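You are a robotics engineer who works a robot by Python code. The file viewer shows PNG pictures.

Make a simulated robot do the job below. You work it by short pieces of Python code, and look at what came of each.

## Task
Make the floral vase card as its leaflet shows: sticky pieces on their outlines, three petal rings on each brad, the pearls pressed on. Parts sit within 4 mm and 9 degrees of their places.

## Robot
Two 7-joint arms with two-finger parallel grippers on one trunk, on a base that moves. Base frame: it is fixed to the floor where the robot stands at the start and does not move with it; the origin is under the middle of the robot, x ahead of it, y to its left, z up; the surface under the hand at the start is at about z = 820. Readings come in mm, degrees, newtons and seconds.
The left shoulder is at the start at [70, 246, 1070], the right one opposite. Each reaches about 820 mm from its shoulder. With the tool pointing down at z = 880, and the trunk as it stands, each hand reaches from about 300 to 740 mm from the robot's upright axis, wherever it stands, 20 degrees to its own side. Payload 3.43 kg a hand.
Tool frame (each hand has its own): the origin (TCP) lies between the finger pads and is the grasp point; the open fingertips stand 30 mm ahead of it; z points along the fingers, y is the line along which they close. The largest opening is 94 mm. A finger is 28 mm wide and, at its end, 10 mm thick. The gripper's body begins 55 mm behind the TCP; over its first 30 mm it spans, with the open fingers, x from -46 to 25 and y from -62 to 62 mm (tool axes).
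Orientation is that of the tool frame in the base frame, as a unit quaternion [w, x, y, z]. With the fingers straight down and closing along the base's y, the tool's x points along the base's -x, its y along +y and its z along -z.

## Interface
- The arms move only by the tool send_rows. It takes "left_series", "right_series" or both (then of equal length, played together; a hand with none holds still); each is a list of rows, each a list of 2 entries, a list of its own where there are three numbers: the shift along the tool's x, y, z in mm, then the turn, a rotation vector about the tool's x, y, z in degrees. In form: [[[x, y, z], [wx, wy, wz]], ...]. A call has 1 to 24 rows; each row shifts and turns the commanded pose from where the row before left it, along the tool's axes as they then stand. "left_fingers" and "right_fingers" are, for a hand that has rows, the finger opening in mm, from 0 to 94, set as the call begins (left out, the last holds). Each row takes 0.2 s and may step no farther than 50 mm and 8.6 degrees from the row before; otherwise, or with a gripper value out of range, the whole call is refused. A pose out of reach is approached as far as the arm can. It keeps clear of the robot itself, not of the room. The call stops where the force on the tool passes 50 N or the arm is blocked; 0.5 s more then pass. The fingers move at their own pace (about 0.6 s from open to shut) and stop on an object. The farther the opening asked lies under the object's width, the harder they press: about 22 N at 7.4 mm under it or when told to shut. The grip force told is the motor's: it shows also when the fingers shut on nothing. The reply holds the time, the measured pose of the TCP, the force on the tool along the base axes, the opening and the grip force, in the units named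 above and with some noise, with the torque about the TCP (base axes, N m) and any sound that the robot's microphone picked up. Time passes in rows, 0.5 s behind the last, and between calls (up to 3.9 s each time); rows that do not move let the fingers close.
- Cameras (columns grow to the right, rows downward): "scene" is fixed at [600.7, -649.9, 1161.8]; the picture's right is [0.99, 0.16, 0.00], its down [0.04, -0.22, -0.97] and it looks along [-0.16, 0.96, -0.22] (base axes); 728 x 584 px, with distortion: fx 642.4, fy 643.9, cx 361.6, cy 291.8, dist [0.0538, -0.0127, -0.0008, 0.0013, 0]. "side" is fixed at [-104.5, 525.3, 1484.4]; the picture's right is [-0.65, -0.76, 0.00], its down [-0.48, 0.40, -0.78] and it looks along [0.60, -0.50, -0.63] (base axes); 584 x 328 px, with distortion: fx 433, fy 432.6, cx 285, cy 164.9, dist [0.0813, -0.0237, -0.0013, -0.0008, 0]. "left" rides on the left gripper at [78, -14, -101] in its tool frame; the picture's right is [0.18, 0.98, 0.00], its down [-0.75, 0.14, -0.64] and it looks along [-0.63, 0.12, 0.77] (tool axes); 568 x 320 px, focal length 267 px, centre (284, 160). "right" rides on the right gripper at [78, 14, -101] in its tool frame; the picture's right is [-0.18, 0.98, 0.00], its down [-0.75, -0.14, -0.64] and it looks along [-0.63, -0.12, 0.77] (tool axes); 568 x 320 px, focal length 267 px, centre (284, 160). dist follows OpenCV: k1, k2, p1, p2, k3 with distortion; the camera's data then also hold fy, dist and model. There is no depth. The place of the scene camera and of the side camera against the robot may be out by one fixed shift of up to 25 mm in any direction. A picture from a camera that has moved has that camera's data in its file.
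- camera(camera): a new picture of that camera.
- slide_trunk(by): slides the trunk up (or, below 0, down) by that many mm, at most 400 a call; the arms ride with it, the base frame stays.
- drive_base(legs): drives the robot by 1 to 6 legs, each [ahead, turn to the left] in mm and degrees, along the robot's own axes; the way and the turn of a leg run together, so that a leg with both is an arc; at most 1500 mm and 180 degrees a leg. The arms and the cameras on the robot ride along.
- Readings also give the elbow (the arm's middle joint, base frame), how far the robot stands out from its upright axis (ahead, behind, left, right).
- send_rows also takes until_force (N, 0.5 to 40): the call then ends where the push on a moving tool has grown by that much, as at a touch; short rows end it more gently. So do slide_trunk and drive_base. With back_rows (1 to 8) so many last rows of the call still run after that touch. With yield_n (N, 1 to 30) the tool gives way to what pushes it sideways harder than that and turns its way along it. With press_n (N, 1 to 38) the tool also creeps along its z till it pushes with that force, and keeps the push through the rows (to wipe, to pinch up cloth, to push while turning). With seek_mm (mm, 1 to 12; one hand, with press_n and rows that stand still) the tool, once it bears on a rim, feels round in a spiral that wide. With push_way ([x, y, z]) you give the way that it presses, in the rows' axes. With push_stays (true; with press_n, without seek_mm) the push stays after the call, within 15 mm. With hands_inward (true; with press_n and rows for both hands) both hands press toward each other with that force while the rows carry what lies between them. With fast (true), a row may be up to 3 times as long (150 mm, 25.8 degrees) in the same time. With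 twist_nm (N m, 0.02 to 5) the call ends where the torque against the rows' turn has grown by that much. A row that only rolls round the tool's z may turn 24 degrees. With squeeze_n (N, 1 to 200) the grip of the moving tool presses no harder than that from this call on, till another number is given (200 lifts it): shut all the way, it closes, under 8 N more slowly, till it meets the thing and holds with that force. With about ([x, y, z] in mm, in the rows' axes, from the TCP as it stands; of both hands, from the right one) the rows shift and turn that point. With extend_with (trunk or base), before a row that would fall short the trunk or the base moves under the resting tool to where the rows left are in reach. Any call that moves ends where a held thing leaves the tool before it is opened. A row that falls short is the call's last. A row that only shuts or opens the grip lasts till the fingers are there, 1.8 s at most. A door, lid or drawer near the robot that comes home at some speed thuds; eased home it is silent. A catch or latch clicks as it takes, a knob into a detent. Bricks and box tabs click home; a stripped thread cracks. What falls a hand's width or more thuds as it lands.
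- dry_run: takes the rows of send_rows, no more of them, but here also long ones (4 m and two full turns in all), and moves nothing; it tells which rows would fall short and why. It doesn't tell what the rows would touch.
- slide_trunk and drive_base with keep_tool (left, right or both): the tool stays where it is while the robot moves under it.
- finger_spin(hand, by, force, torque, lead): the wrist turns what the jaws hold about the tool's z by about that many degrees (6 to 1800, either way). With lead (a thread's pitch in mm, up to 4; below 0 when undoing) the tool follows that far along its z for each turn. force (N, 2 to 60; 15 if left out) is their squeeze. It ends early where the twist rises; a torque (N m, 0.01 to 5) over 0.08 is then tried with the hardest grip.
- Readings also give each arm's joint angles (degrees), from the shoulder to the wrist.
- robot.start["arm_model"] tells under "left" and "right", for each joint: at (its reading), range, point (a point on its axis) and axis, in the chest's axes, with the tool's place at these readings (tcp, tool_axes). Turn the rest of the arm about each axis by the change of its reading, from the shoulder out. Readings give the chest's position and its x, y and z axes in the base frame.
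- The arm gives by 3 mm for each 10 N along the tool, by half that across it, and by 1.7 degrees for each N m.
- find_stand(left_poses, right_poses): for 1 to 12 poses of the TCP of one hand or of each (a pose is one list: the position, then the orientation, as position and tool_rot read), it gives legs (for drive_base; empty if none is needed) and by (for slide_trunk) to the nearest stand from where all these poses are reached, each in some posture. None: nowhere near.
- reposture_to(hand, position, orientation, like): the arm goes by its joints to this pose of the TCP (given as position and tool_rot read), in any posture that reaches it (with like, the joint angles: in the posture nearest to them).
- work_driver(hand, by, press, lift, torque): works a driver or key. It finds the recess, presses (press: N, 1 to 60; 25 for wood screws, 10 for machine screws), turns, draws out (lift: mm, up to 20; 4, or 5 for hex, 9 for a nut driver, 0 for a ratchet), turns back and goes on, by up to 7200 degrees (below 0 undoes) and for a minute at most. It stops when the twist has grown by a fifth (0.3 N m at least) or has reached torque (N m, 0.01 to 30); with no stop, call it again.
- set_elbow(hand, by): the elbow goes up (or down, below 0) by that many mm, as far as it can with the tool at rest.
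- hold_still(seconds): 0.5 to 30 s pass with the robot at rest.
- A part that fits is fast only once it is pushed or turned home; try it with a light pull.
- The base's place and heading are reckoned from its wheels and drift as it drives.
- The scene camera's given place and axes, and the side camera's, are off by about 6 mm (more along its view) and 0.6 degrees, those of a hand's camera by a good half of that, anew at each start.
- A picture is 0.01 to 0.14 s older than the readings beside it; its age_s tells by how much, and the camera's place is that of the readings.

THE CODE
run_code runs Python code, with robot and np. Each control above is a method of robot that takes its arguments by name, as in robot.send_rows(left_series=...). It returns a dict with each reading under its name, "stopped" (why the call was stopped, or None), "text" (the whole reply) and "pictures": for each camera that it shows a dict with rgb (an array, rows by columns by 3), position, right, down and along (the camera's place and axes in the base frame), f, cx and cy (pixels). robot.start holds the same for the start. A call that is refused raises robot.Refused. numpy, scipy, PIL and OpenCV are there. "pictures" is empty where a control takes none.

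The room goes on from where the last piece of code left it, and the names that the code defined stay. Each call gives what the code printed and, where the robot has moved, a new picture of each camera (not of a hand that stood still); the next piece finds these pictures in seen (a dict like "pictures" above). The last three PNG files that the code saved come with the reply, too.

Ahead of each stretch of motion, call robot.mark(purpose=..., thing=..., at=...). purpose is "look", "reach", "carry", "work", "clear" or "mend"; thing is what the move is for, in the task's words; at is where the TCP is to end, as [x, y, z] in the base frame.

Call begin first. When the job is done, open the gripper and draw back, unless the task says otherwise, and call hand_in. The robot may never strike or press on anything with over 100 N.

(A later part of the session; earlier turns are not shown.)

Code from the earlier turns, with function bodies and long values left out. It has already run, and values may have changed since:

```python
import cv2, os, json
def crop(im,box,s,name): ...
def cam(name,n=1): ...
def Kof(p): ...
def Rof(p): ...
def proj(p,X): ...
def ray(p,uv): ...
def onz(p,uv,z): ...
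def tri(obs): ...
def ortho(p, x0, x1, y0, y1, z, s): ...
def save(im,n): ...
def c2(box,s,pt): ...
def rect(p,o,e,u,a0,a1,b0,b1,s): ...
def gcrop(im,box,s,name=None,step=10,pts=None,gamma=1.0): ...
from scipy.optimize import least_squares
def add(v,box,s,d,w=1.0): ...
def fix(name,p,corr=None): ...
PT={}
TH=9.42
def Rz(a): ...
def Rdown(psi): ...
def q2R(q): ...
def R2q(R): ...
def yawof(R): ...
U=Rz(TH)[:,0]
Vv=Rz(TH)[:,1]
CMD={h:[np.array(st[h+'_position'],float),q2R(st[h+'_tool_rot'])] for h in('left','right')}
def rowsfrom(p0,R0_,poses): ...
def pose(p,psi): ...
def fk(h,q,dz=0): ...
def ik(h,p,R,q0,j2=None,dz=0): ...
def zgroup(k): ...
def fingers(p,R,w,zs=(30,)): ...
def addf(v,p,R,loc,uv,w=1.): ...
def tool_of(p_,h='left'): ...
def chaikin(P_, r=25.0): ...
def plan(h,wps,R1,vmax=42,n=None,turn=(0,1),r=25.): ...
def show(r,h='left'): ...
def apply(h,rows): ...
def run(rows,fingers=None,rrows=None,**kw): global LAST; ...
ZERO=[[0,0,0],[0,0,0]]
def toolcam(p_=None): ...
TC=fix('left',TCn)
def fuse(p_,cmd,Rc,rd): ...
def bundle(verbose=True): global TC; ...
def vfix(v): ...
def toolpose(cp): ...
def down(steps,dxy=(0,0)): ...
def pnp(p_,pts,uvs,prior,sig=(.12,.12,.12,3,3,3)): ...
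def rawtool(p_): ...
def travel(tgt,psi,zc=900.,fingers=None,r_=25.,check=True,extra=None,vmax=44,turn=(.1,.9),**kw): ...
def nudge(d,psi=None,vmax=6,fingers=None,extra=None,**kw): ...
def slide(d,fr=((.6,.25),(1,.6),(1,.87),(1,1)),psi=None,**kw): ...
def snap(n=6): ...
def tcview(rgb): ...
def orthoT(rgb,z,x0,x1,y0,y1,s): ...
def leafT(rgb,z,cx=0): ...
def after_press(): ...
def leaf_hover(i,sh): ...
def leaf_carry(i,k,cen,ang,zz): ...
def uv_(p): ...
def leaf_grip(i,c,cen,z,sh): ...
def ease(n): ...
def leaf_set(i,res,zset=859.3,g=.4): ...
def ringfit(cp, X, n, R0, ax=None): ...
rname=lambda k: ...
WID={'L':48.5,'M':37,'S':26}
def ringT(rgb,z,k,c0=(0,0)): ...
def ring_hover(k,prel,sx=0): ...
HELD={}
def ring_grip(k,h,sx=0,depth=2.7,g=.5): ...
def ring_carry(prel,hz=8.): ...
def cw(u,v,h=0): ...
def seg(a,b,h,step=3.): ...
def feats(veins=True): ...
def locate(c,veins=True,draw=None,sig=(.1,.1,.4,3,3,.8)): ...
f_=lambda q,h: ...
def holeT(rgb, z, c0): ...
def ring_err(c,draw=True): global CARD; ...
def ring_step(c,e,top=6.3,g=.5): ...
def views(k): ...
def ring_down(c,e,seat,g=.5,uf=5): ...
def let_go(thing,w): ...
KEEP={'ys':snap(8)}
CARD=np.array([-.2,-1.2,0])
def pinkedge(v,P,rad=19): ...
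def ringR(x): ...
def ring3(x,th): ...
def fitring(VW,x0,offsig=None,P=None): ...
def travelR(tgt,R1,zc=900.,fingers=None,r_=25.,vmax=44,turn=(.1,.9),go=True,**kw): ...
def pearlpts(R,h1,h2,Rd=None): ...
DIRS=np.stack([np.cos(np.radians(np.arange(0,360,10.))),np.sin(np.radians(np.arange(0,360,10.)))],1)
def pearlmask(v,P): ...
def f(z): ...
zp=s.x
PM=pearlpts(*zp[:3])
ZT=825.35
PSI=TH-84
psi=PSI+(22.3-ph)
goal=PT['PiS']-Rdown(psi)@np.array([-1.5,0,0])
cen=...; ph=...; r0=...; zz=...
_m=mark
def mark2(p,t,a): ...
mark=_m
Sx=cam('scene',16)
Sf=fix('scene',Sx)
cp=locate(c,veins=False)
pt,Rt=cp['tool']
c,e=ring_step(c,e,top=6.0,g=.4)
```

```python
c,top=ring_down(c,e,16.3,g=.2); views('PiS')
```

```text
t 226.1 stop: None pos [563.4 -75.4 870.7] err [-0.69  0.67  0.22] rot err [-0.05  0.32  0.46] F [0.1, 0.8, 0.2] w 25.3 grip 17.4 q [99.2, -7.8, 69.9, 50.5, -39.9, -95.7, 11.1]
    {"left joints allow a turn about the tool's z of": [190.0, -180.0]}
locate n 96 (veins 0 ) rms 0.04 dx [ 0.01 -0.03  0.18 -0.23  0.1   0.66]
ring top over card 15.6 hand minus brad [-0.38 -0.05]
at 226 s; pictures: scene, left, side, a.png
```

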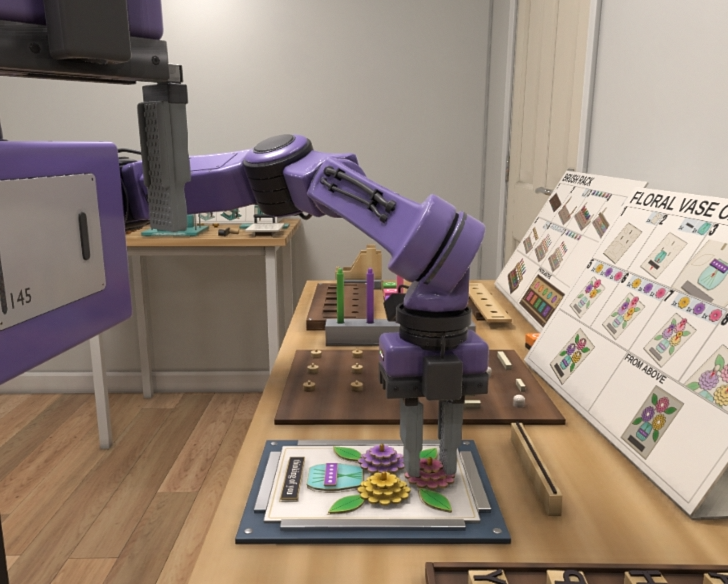

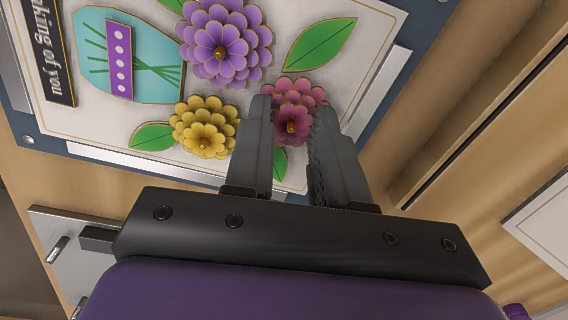

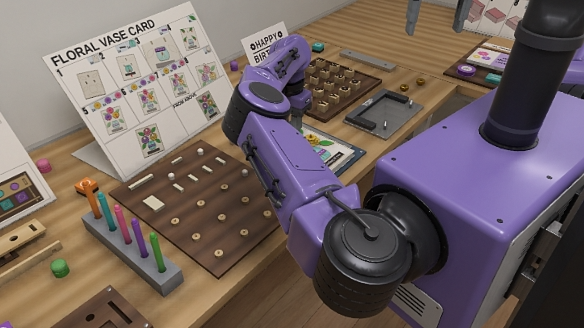

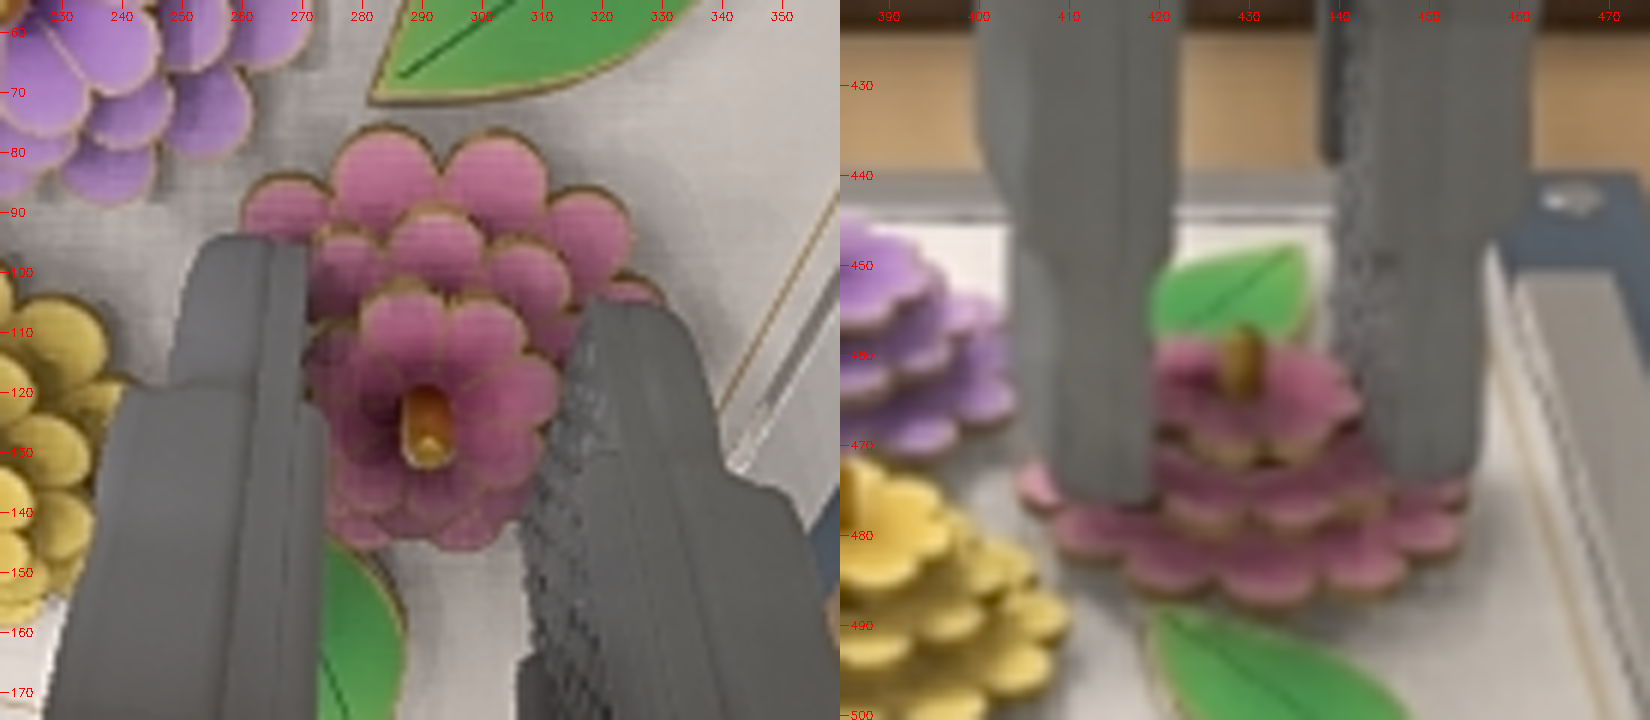

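```python
let_go(rname('PiS'),33)
v=KEEP['pa']; X=onz(v,np.array([[292.0,107.7]]),ZT+8.5)[0]; print(X)
gcrop(v['rgb'],(240,70,340,160),9,'a.png',gamma=.7,pts=cv2.convexHull(proj(v,PM+np.r_[X[:2],ZT]).astype(np.float32))[:,0])
print(proj(Sf,np.r_[X[:2],ZT+7]))
PT['pA']=np.r_[X[:2],ZT]
```

```text
t 226.7 stop: None pos [563.5 -75.7 870.4] err [-0.59  0.37 -0.19] rot err [-0.05  0.32  0.46] F [-0.1, 0.8, -0.6] w 33.1 grip 0.0 q [99.2, -7.9, 69.9, 50.4, -39.9, -95.7, 11.1]
    {'left_mean force': [0.09, 0.32, 0.5], 'right_mean force': [0.21, 0.23, -0.09], "left joints allow a turn about the tool's z of": [190.0, -180.0]}
[527.98  91.52 833.85]
[[408.74 404.49]]
at 227 s; pictures: scene, left, side, a.png
```

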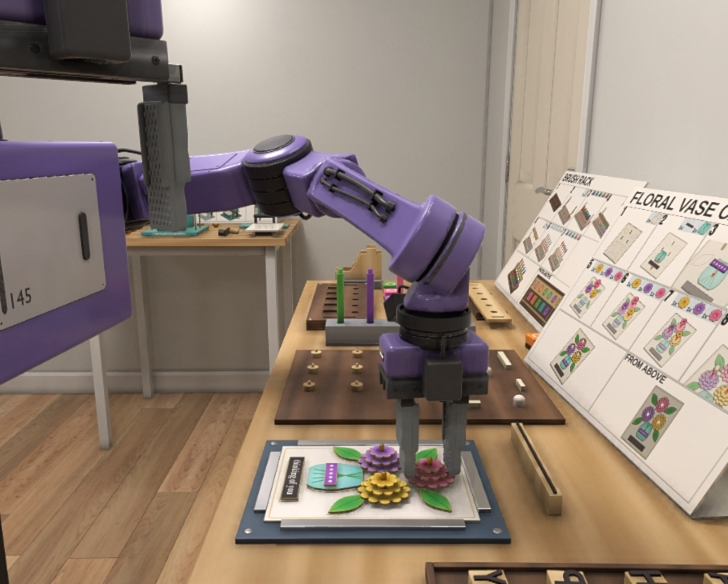

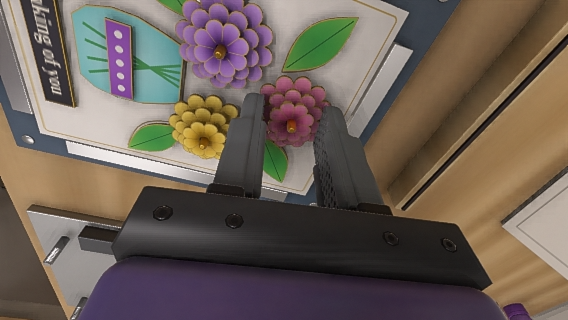

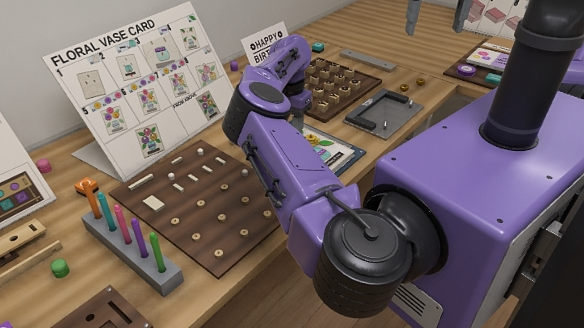

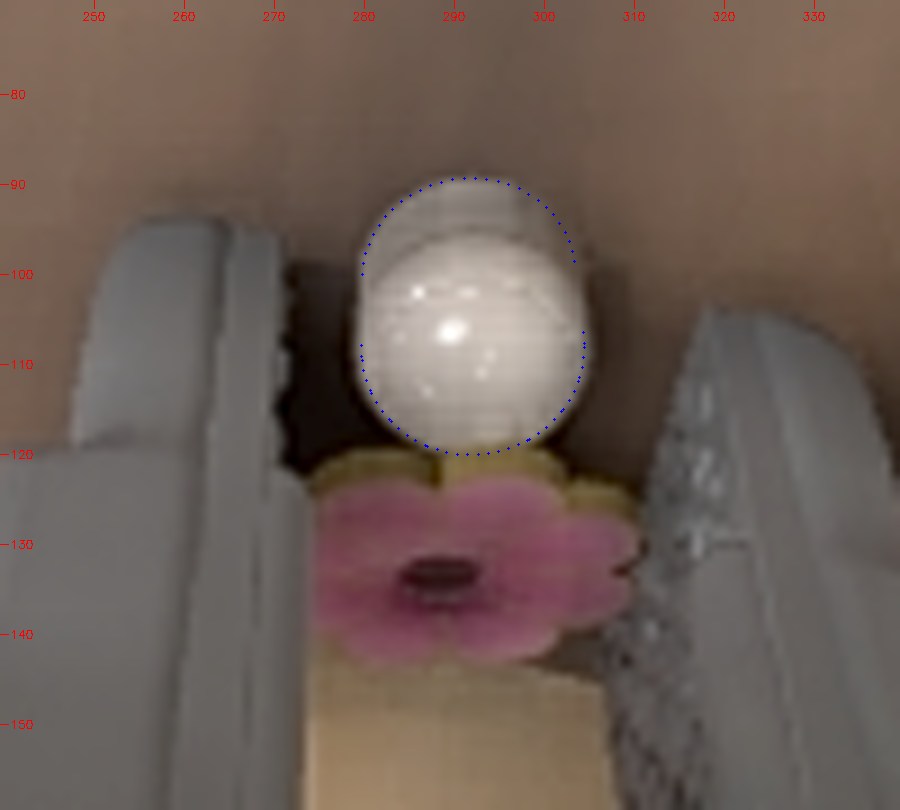

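```python
PSI=TH-83
tgt=PT['pA']+[0,0,33.6]; mark('reach','pearl',tgt)
r=travel(tgt,PSI,zc=905)
c=snap(10); KEEP['pa2']=c; pt,Rt=c['tool']; print(Rt.T@(PT['pA']-pt))
gcrop(c['rgb'],(240,70,340,160),9,'a.png',gamma=.7,pts=cv2.convexHull(proj(c,PM+PT['pA']).astype(np.float32))[:,0])
```

```text
t 228.9 stop: None pos [526.9  89.6 858.6] err [-1.08 -1.92 -0.35] rot err [0.07 0.09 0.51] F [0.7, 1.2, 4.4] w 33.2 grip 0.0 q [104.5, 26.9, 67.4, 90.0, -50.5, -88.8, 11.7]
    {"left joints allow a turn about the tool's z of": [200.0, -210.0]}
[ 0.55  0.42 33.04]
at 229 s; pictures: scene, left, side, a.png
```

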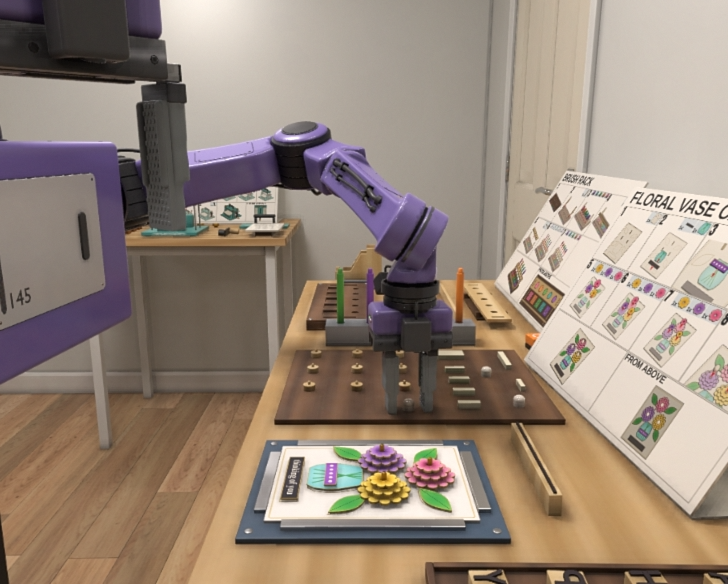

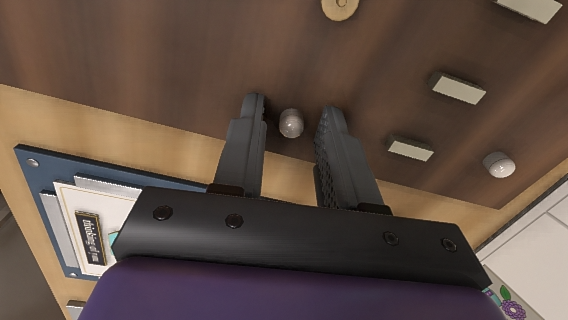

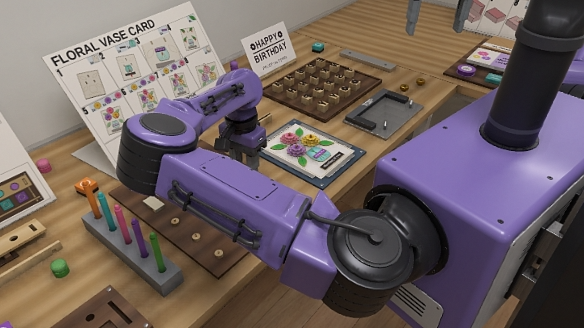

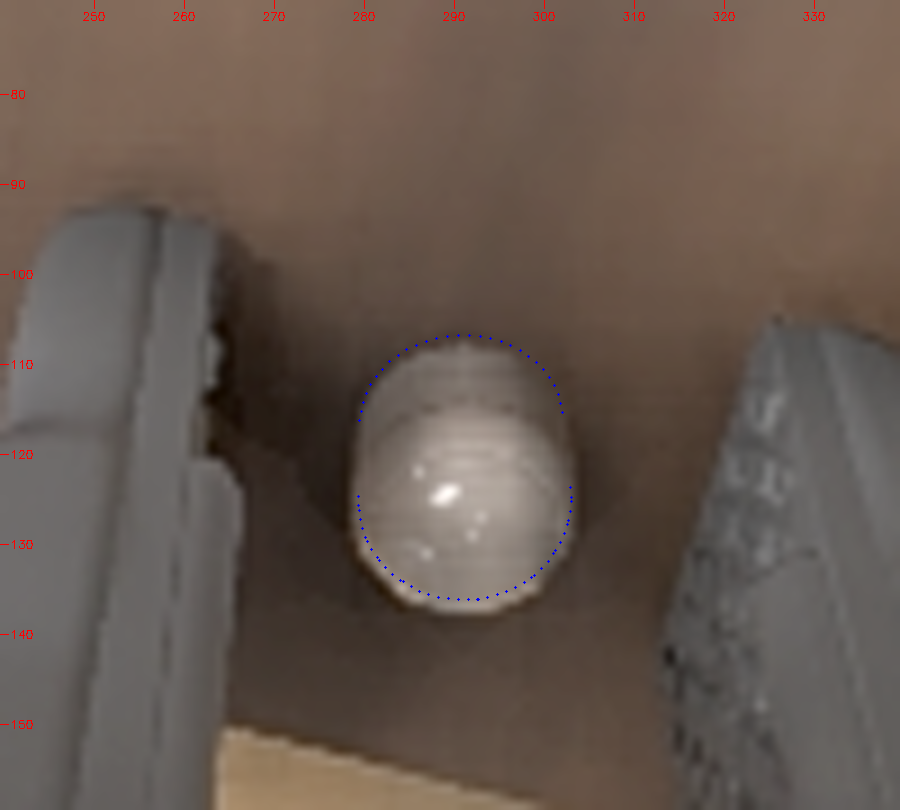

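```python
ZT=827.0
for n in 'ABC': PT['p'+n][2]=ZT
r=run(down([-2.6]))
c=snap(10); KEEP['pa3']=c; pt,Rt=c['tool']; print(pt)
gcrop(c['rgb'],(255,85,325,155),12,'a.png',gamma=.7)
```

```text
t 229.7 stop: None pos [526.1  90.4 860. ] err [-1.88 -1.12 -1.55] rot err [0.05 0.25 0.57] F [-0.1, -0.7, 0.1] w 33.1 grip 0.1 q [104.7, 26.9, 67.4, 90.2, -50.2, -88.9, 11.8]
    {"left joints allow a turn about the tool's z of": [200.0, -210.0]}
[526.65  90.85 858.6 ]
at 230 s; pictures: scene, side, a.png
```

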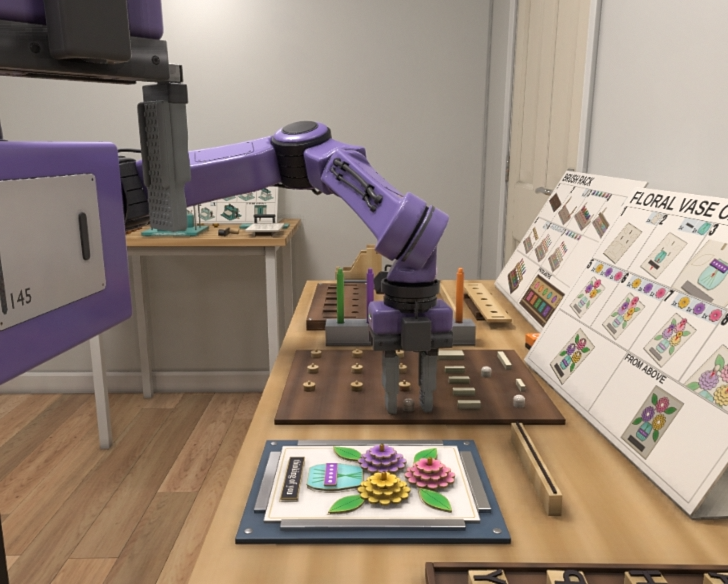

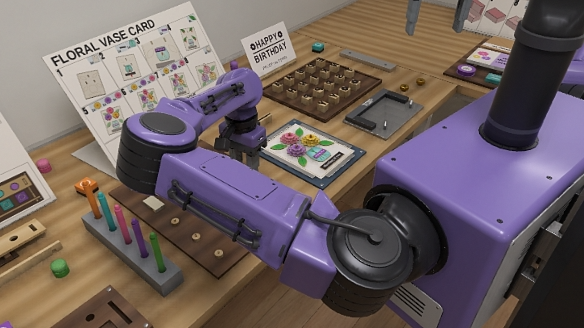

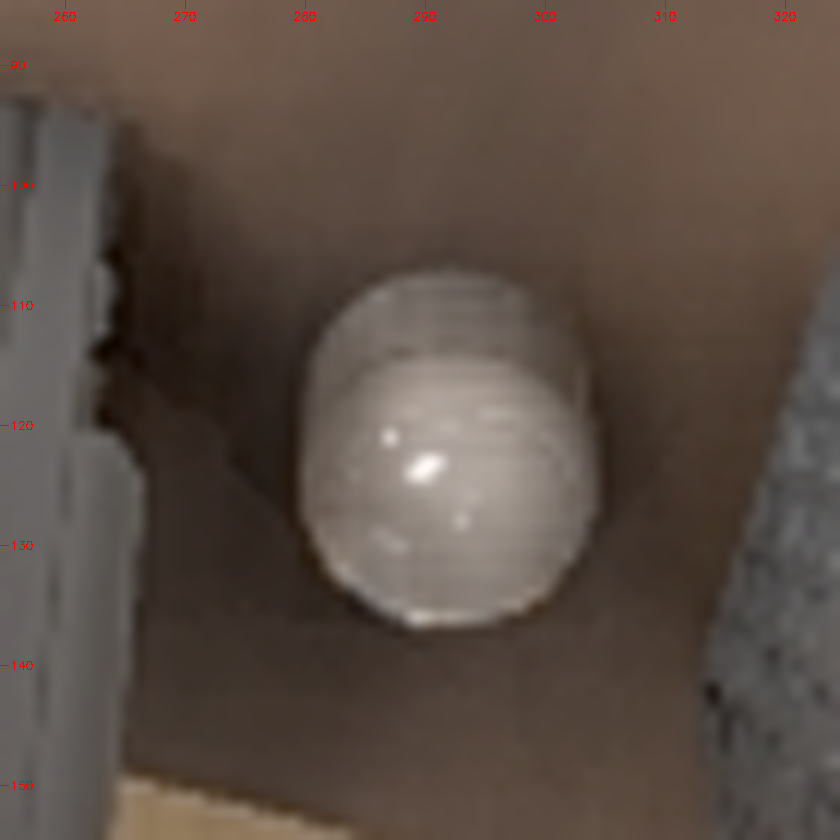

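```python
r=run([ZERO],fingers=5)
c=snap(10); KEEP['pa4']=c; pt,Rt=c['tool']; print(pt)
Sx=cam('scene',12)
save(np.hstack([gcrop(c['rgb'],(255,85,325,155),12,gamma=.7),gcrop(Sx['rgb'],(385,375,435,425),17,gamma=.7)[:840]]),'a.png')
```

```text
t 230.3 stop: None pos [526.1  90.4 860. ] err [-1.88 -1.12 -1.55] rot err [0.14 0.18 0.57] F [-0.2, -0.5, 0.6] w 13.0 grip 19.0 q [104.8, 26.9, 67.4, 90.2, -50.2, -88.9, 11.8]
    {'left_mean force': [0.16, -0.09, 0.2], 'right_mean force': [0.27, 0.08, -0.21], "left joints allow a turn about the tool's z of": [200.0, -210.0]}
[526.66  90.82 858.59]
at 230 s; pictures: scene, left, side, a.png
```

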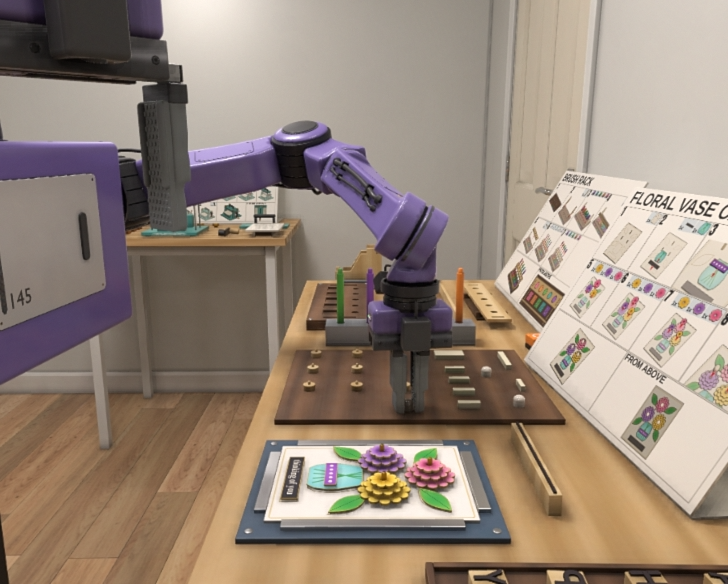

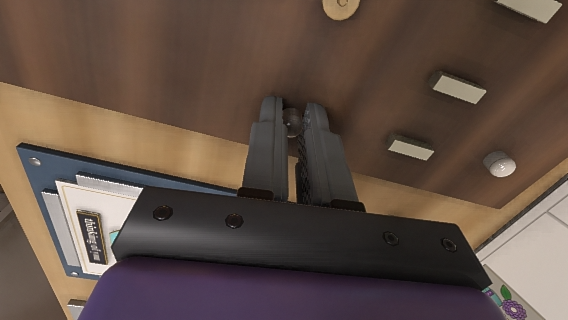

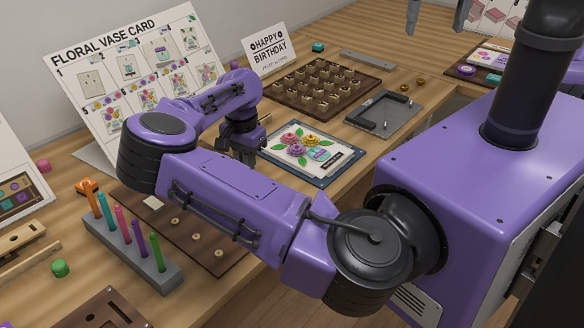

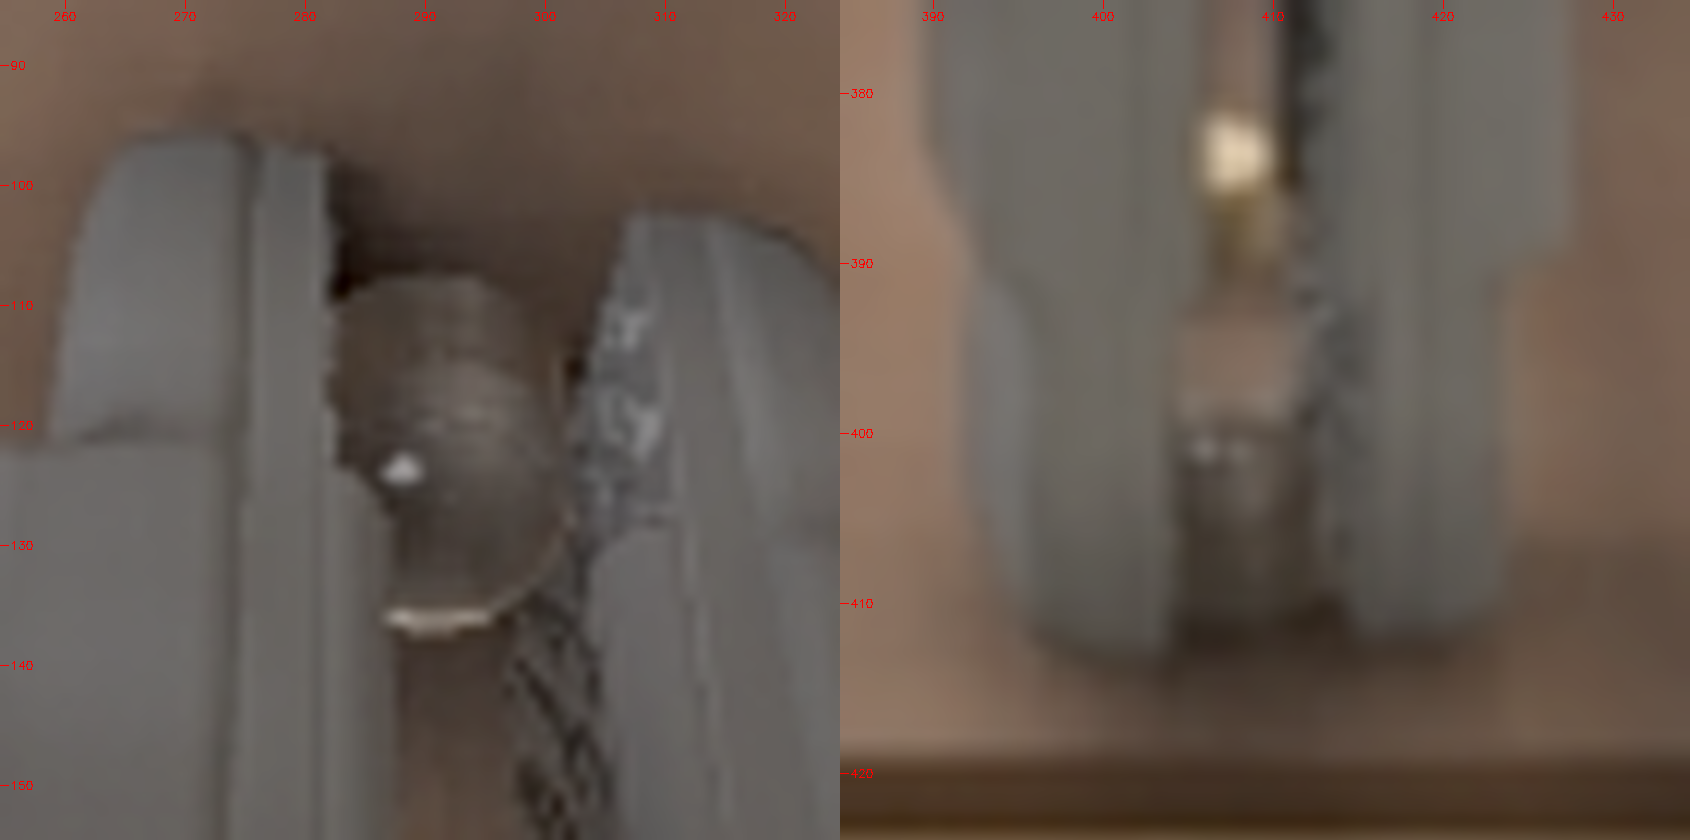

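```python
def pearlT(rgb,zb,c0=(0,0),shape=None,free=False,use=None):
    im=rgb.astype(np.float32).mean(2); im=np.log(im+15); x=np.r_[c0,shape if shape is not None else PSH]
    def hull(x):
        M=pearlpts(*x[2:5]); uv=proj(TC,np.c_[M[:,0]+x[0],M[:,1]+x[1],zb-M[:,2]]); d=uv@DIRS.T; return uv[d.argmax(0)],d.max(0)
    ss=np.arange(-2.5,2.51,.1)
    for it in range(4):
        Pp,sup=hull(x); Q=Pp[:,None]+ss[None,:,None]*DIRS[:,None]
        val=cv2.remap(im,np.float32(Q[...,0]),np.float32(Q[...,1]),cv2.INTER_CUBIC); g=-np.gradient(cv2.GaussianBlur(val,(9,1),2),axis=1)
        tg=sup+ss[g.argmax(1)]; w=np.clip(g.max(1)/.02,0,1)
        if use is not None: w=w*use
        fn=(lambda z:(hull(z)[1]-tg)*w) if free else (lambda z:(hull(np.r_[z,x[2:]])[1]-tg)*w)
        s=least_squares(fn,x if free else x[:2],loss='soft_l1',f_scale=.3); x=s.x if free else np.r_[s.x,x[2:]]
    return x,hull(x)[0],np.sqrt(np.mean(s.fun**2))
PSH=zp[:3].copy()
x2,H2,rm=pearlT(KEEP['pa2']['rgb'],31.3,(0,0),free=True); print(x2,rm)
x3,H3,rm=pearlT(KEEP['pa3']['rgb'],32.6,(0,0),free=True); print(x3,rm)
PSH=(x2[2:]+x3[2:])/2; PM=pearlpts(*PSH)
x3,H3,rm=pearlT(KEEP['pa3']['rgb'],32.6,x3[:2]); print(x3,rm)
ang=np.arange(0,360,10.); USE=(((ang>=30)&(ang<=100))|((ang>=250)&(ang<=300)))*1.
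x4,H4,rm=pearlT(KEEP['pa4']['rgb'],32.6,(x3[0],.2),use=USE); print(x4,rm)
save(np.hstack([gcrop(KEEP['pa3']['rgb'],(255,85,325,155),12,gamma=.7,pts=H3),gcrop(KEEP['pa4']['rgb'],(255,85,325,155),12,gamma=.6,pts=H4)]),'a.png')
```

```text
[0.4  0.33 6.93 8.83 4.18] 0.3383261488904666
[0.41 0.92 6.97 9.7  0.44] 0.38429201302369975
[0.34 0.94 6.95 9.26 2.31] 0.36962800610861524
[0.04 0.26 6.95 9.26 2.31] 0.21642949655023266
at 230 s; pictures: a.png
```

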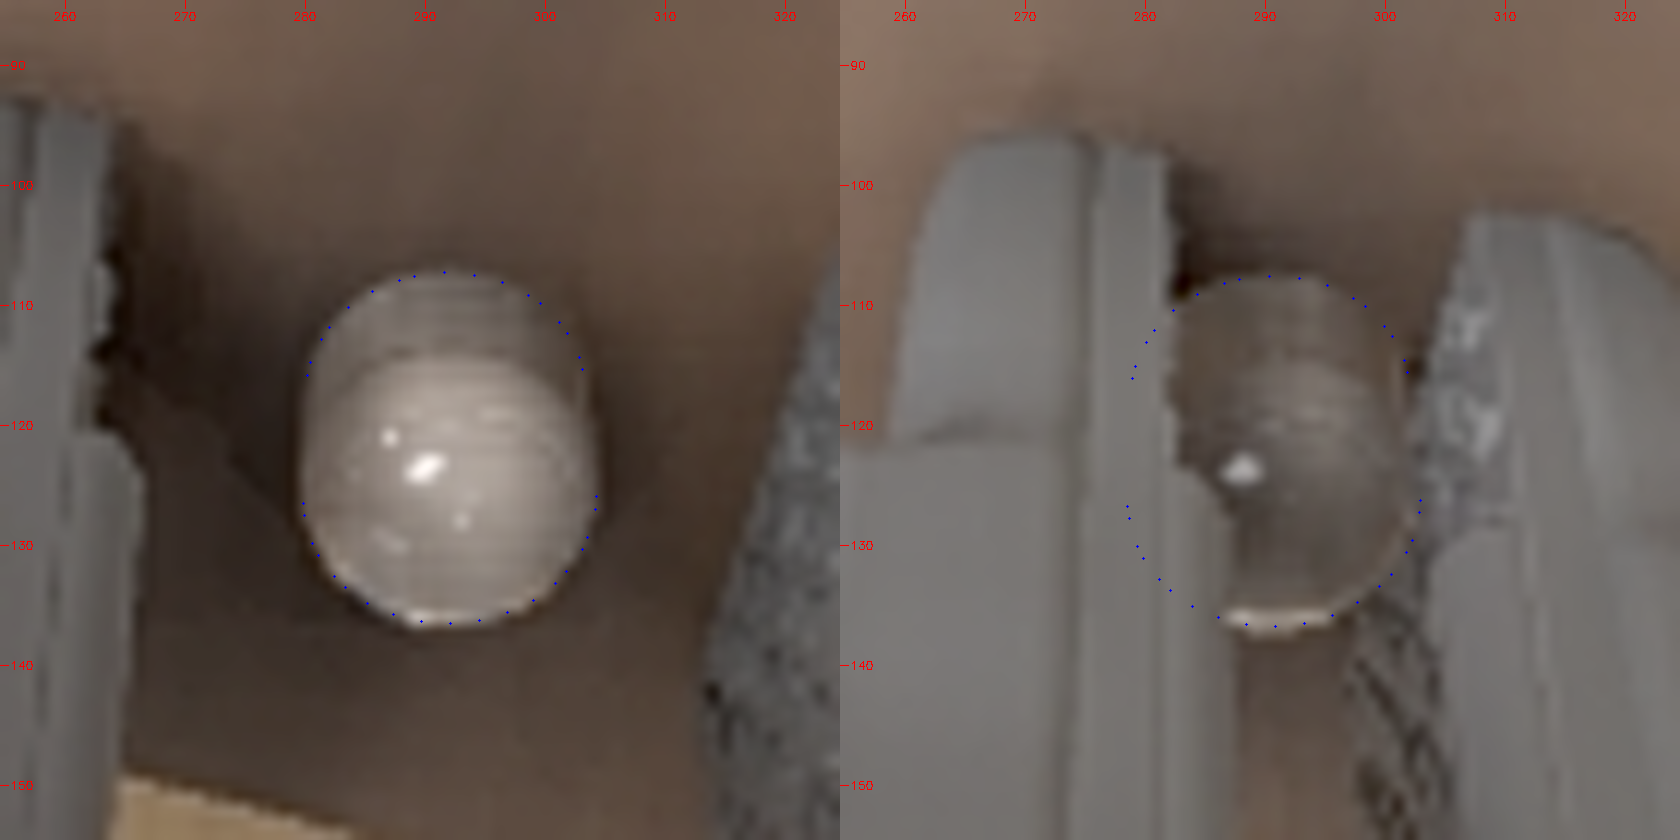

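```python
PSH=np.array([6.95,8.8,4.6]); PM=pearlpts(*PSH)
PH={'cen':np.array([.05,.25]),'z':32.6}
def pearl_err(c,b):
    global CARD
    cp=locate(c,veins=False); pt,Rt=cp['tool']; e=pt+Rt@np.r_[PH['cen'],PH['z']]-PT[b+'c']
    sh=c['tool'][0]-pt; sh[2]=0; CARD=CARD*.6+sh*.4
    print('error u,v',round(e@U,2),round(e@Vv,2),'pearl foot over brad tip',round(e[2],2),'card shift',sh); PH['cp']=cp
    return e
def pviews(c,b):
    Sx=cam('scene',10); x={'bR':384,'bL':382,'bT':430}[b]; y={'bR':470,'bL':443,'bT':456}[b]
    M=PM; H=cv2.convexHull(proj(TC,np.c_[M[:,0]+PH['cen'][0],M[:,1]+PH['cen'][1],PH['z']-M[:,2]]).astype(np.float32))[::3,0]
    a=gcrop(Sx['rgb'],(x-30,y-30,x+30,y+30),14,gamma=.7); bb=gcrop(c['rgb'],(255,85,325,155),12,gamma=.7,pts=H); save(np.hstack([bb,a]),'a.png'); return Sx
def pearl_carry(b,hz=4.):
    tgt=PT[b+'c']+CARD-Rdown(PSI)@np.r_[PH['cen'],0]+[0,0,PH['z']+hz]
    mark('carry','pearl',tgt-[0,0,hz+8])
    r=travel(tgt,PSI,zc=915)
    c=snap(8); e=pearl_err(c,b); pviews(c,b); return c,e
c,e=pearl_carry('bL')
```

```text
t 232.3 stop: None pos [514.7 -56.7 886.6] err [ 0.53 -0.78 -1.28] rot err [0.14 0.18 0.57] F [-1.2, 0.3, -0.4] w 13.1 grip 19.0 q [105.2, 2.4, 70.7, 72.7, -41.7, -92.7, 19.9]
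    {"left joints allow a turn about the tool's z of": [210.0, -180.0]}
locate n 137 (veins 0 ) rms 0.07 dx [ 0.01 -0.01  0.17  1.07  0.39  0.34]
error u,v 0.9 -1.02 pearl foot over brad tip 2.55 card shift [-0.85 -1.69  0.  ]
at 232 s; pictures: scene, left, side, a.png
```

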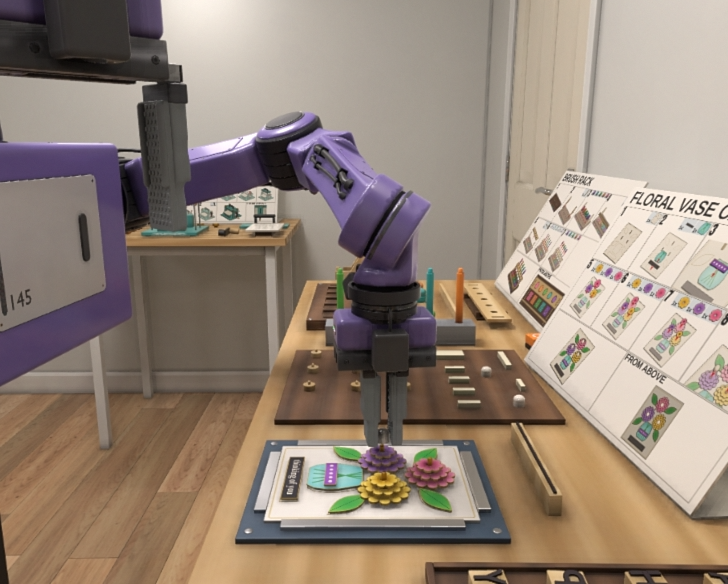

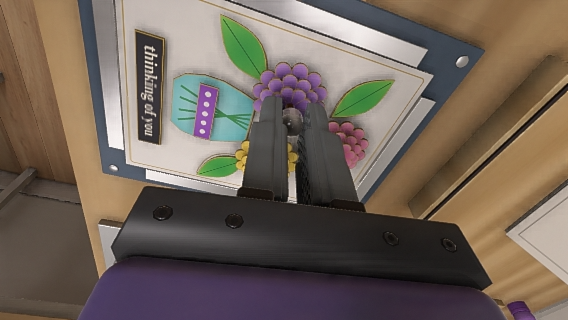

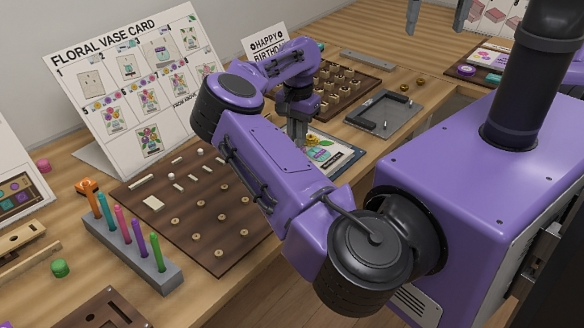

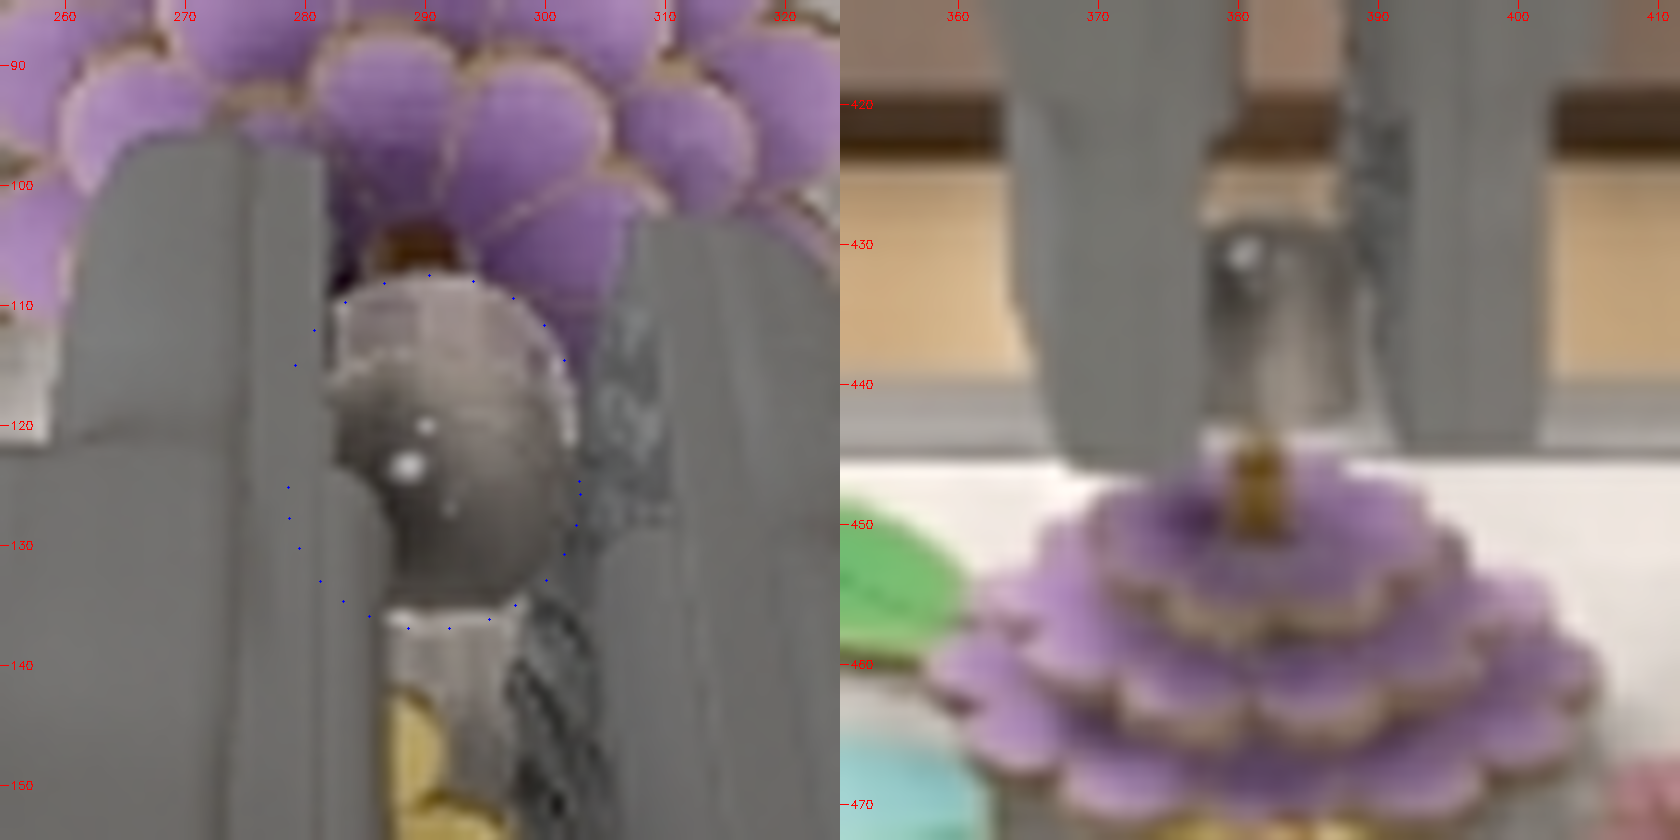

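```python
Sx=cam('scene',16); Sf=fix('scene',Sx)
def bradpts(b):
    th=np.radians(np.arange(0,360,20.)); o=[np.c_[2.3*np.cos(th),2.3*np.sin(th),0*th-8]]
    for a in np.radians(np.arange(0,91,15.)): o.append(np.c_[2.3*np.cos(a)*np.cos(th),2.3*np.cos(a)*np.sin(th),0*th-2.3+2.3*np.sin(a)])
    return np.vstack(o)+PT[b+'c']
Hh=lambda X: cv2.convexHull(proj(Sf,X+CARD).astype(np.float32))[:,0]
pts=np.vstack([Hh(PM+PT['bLc']+e)[::2],Hh(bradpts('bL')),Hh(bradpts('bR')),Hh(bradpts('bT'))])
gcrop(Sx['rgb'],(360,420,445,490),16,'a.png',gamma=.7,pts=pts,step=5)
print(CARD)
```

```text
[-0.13 -1.68  0.  ]
at 232 s; pictures: a.png
```

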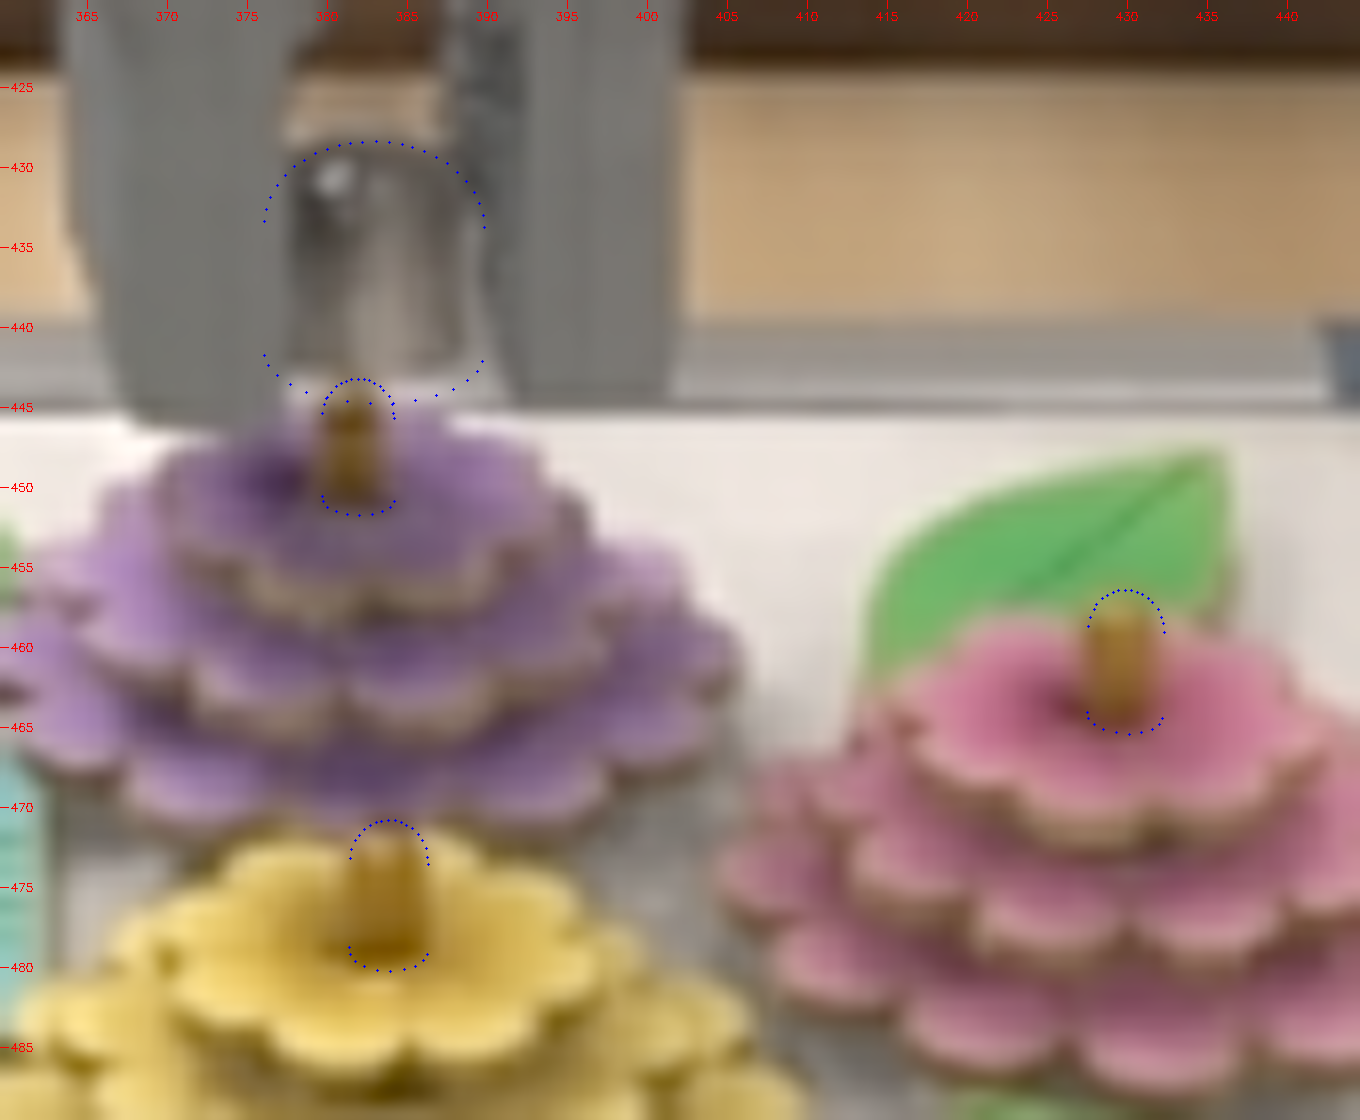

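```python
PH={'cen':np.array([.35,.25]),'z':32.1}
e=pearl_err(c,'bL')
def pearl_step(c,e,b,top=.9,g=.4):
    pt=c['tool'][0]; goal=pt-[e[0],e[1],e[2]-top]
    CMD['left'][0]=CMD['left'][0]+(pt-CMD['left'][0])*[g,g,.7]
    r=slide(goal-CMD['left'][0],fr=((.7,.3),(1,.7),(1,1)))
    c=snap(8); e=pearl_err(c,b); pviews(c,b); return c,e
c,e=pearl_step(c,e,'bL',top=1.0)
```

```text
locate n 137 (veins 0 ) rms 0.07 dx [ 0.01 -0.01  0.17  0.64  0.23  0.2 ]
error u,v 0.87 -0.72 pearl foot over brad tip 3.05 card shift [-0.86 -1.69  0.  ]
t 233.3 stop: None pos [513.4 -56.7 884.5] err [ 0.25 -0.48  0.13] rot err [0.05 0.25 0.57] F [-0.4, -0.7, -1.1] w 13.1 grip 19.7 q [105.3, 2.6, 70.5, 73.3, -41.9, -92.2, 20.1]
    {"left joints allow a turn about the tool's z of": [210.0, -180.0]}
locate n 140 (veins 0 ) rms 0.08 dx [-0.02 -0.03  0.16 -0.46 -0.81 -0.49]
error u,v -0.92 0.23 pearl foot over brad tip 0.84 card shift [ 0.39 -2.37  0.  ]
at 233 s; pictures: scene, side, a.png
```

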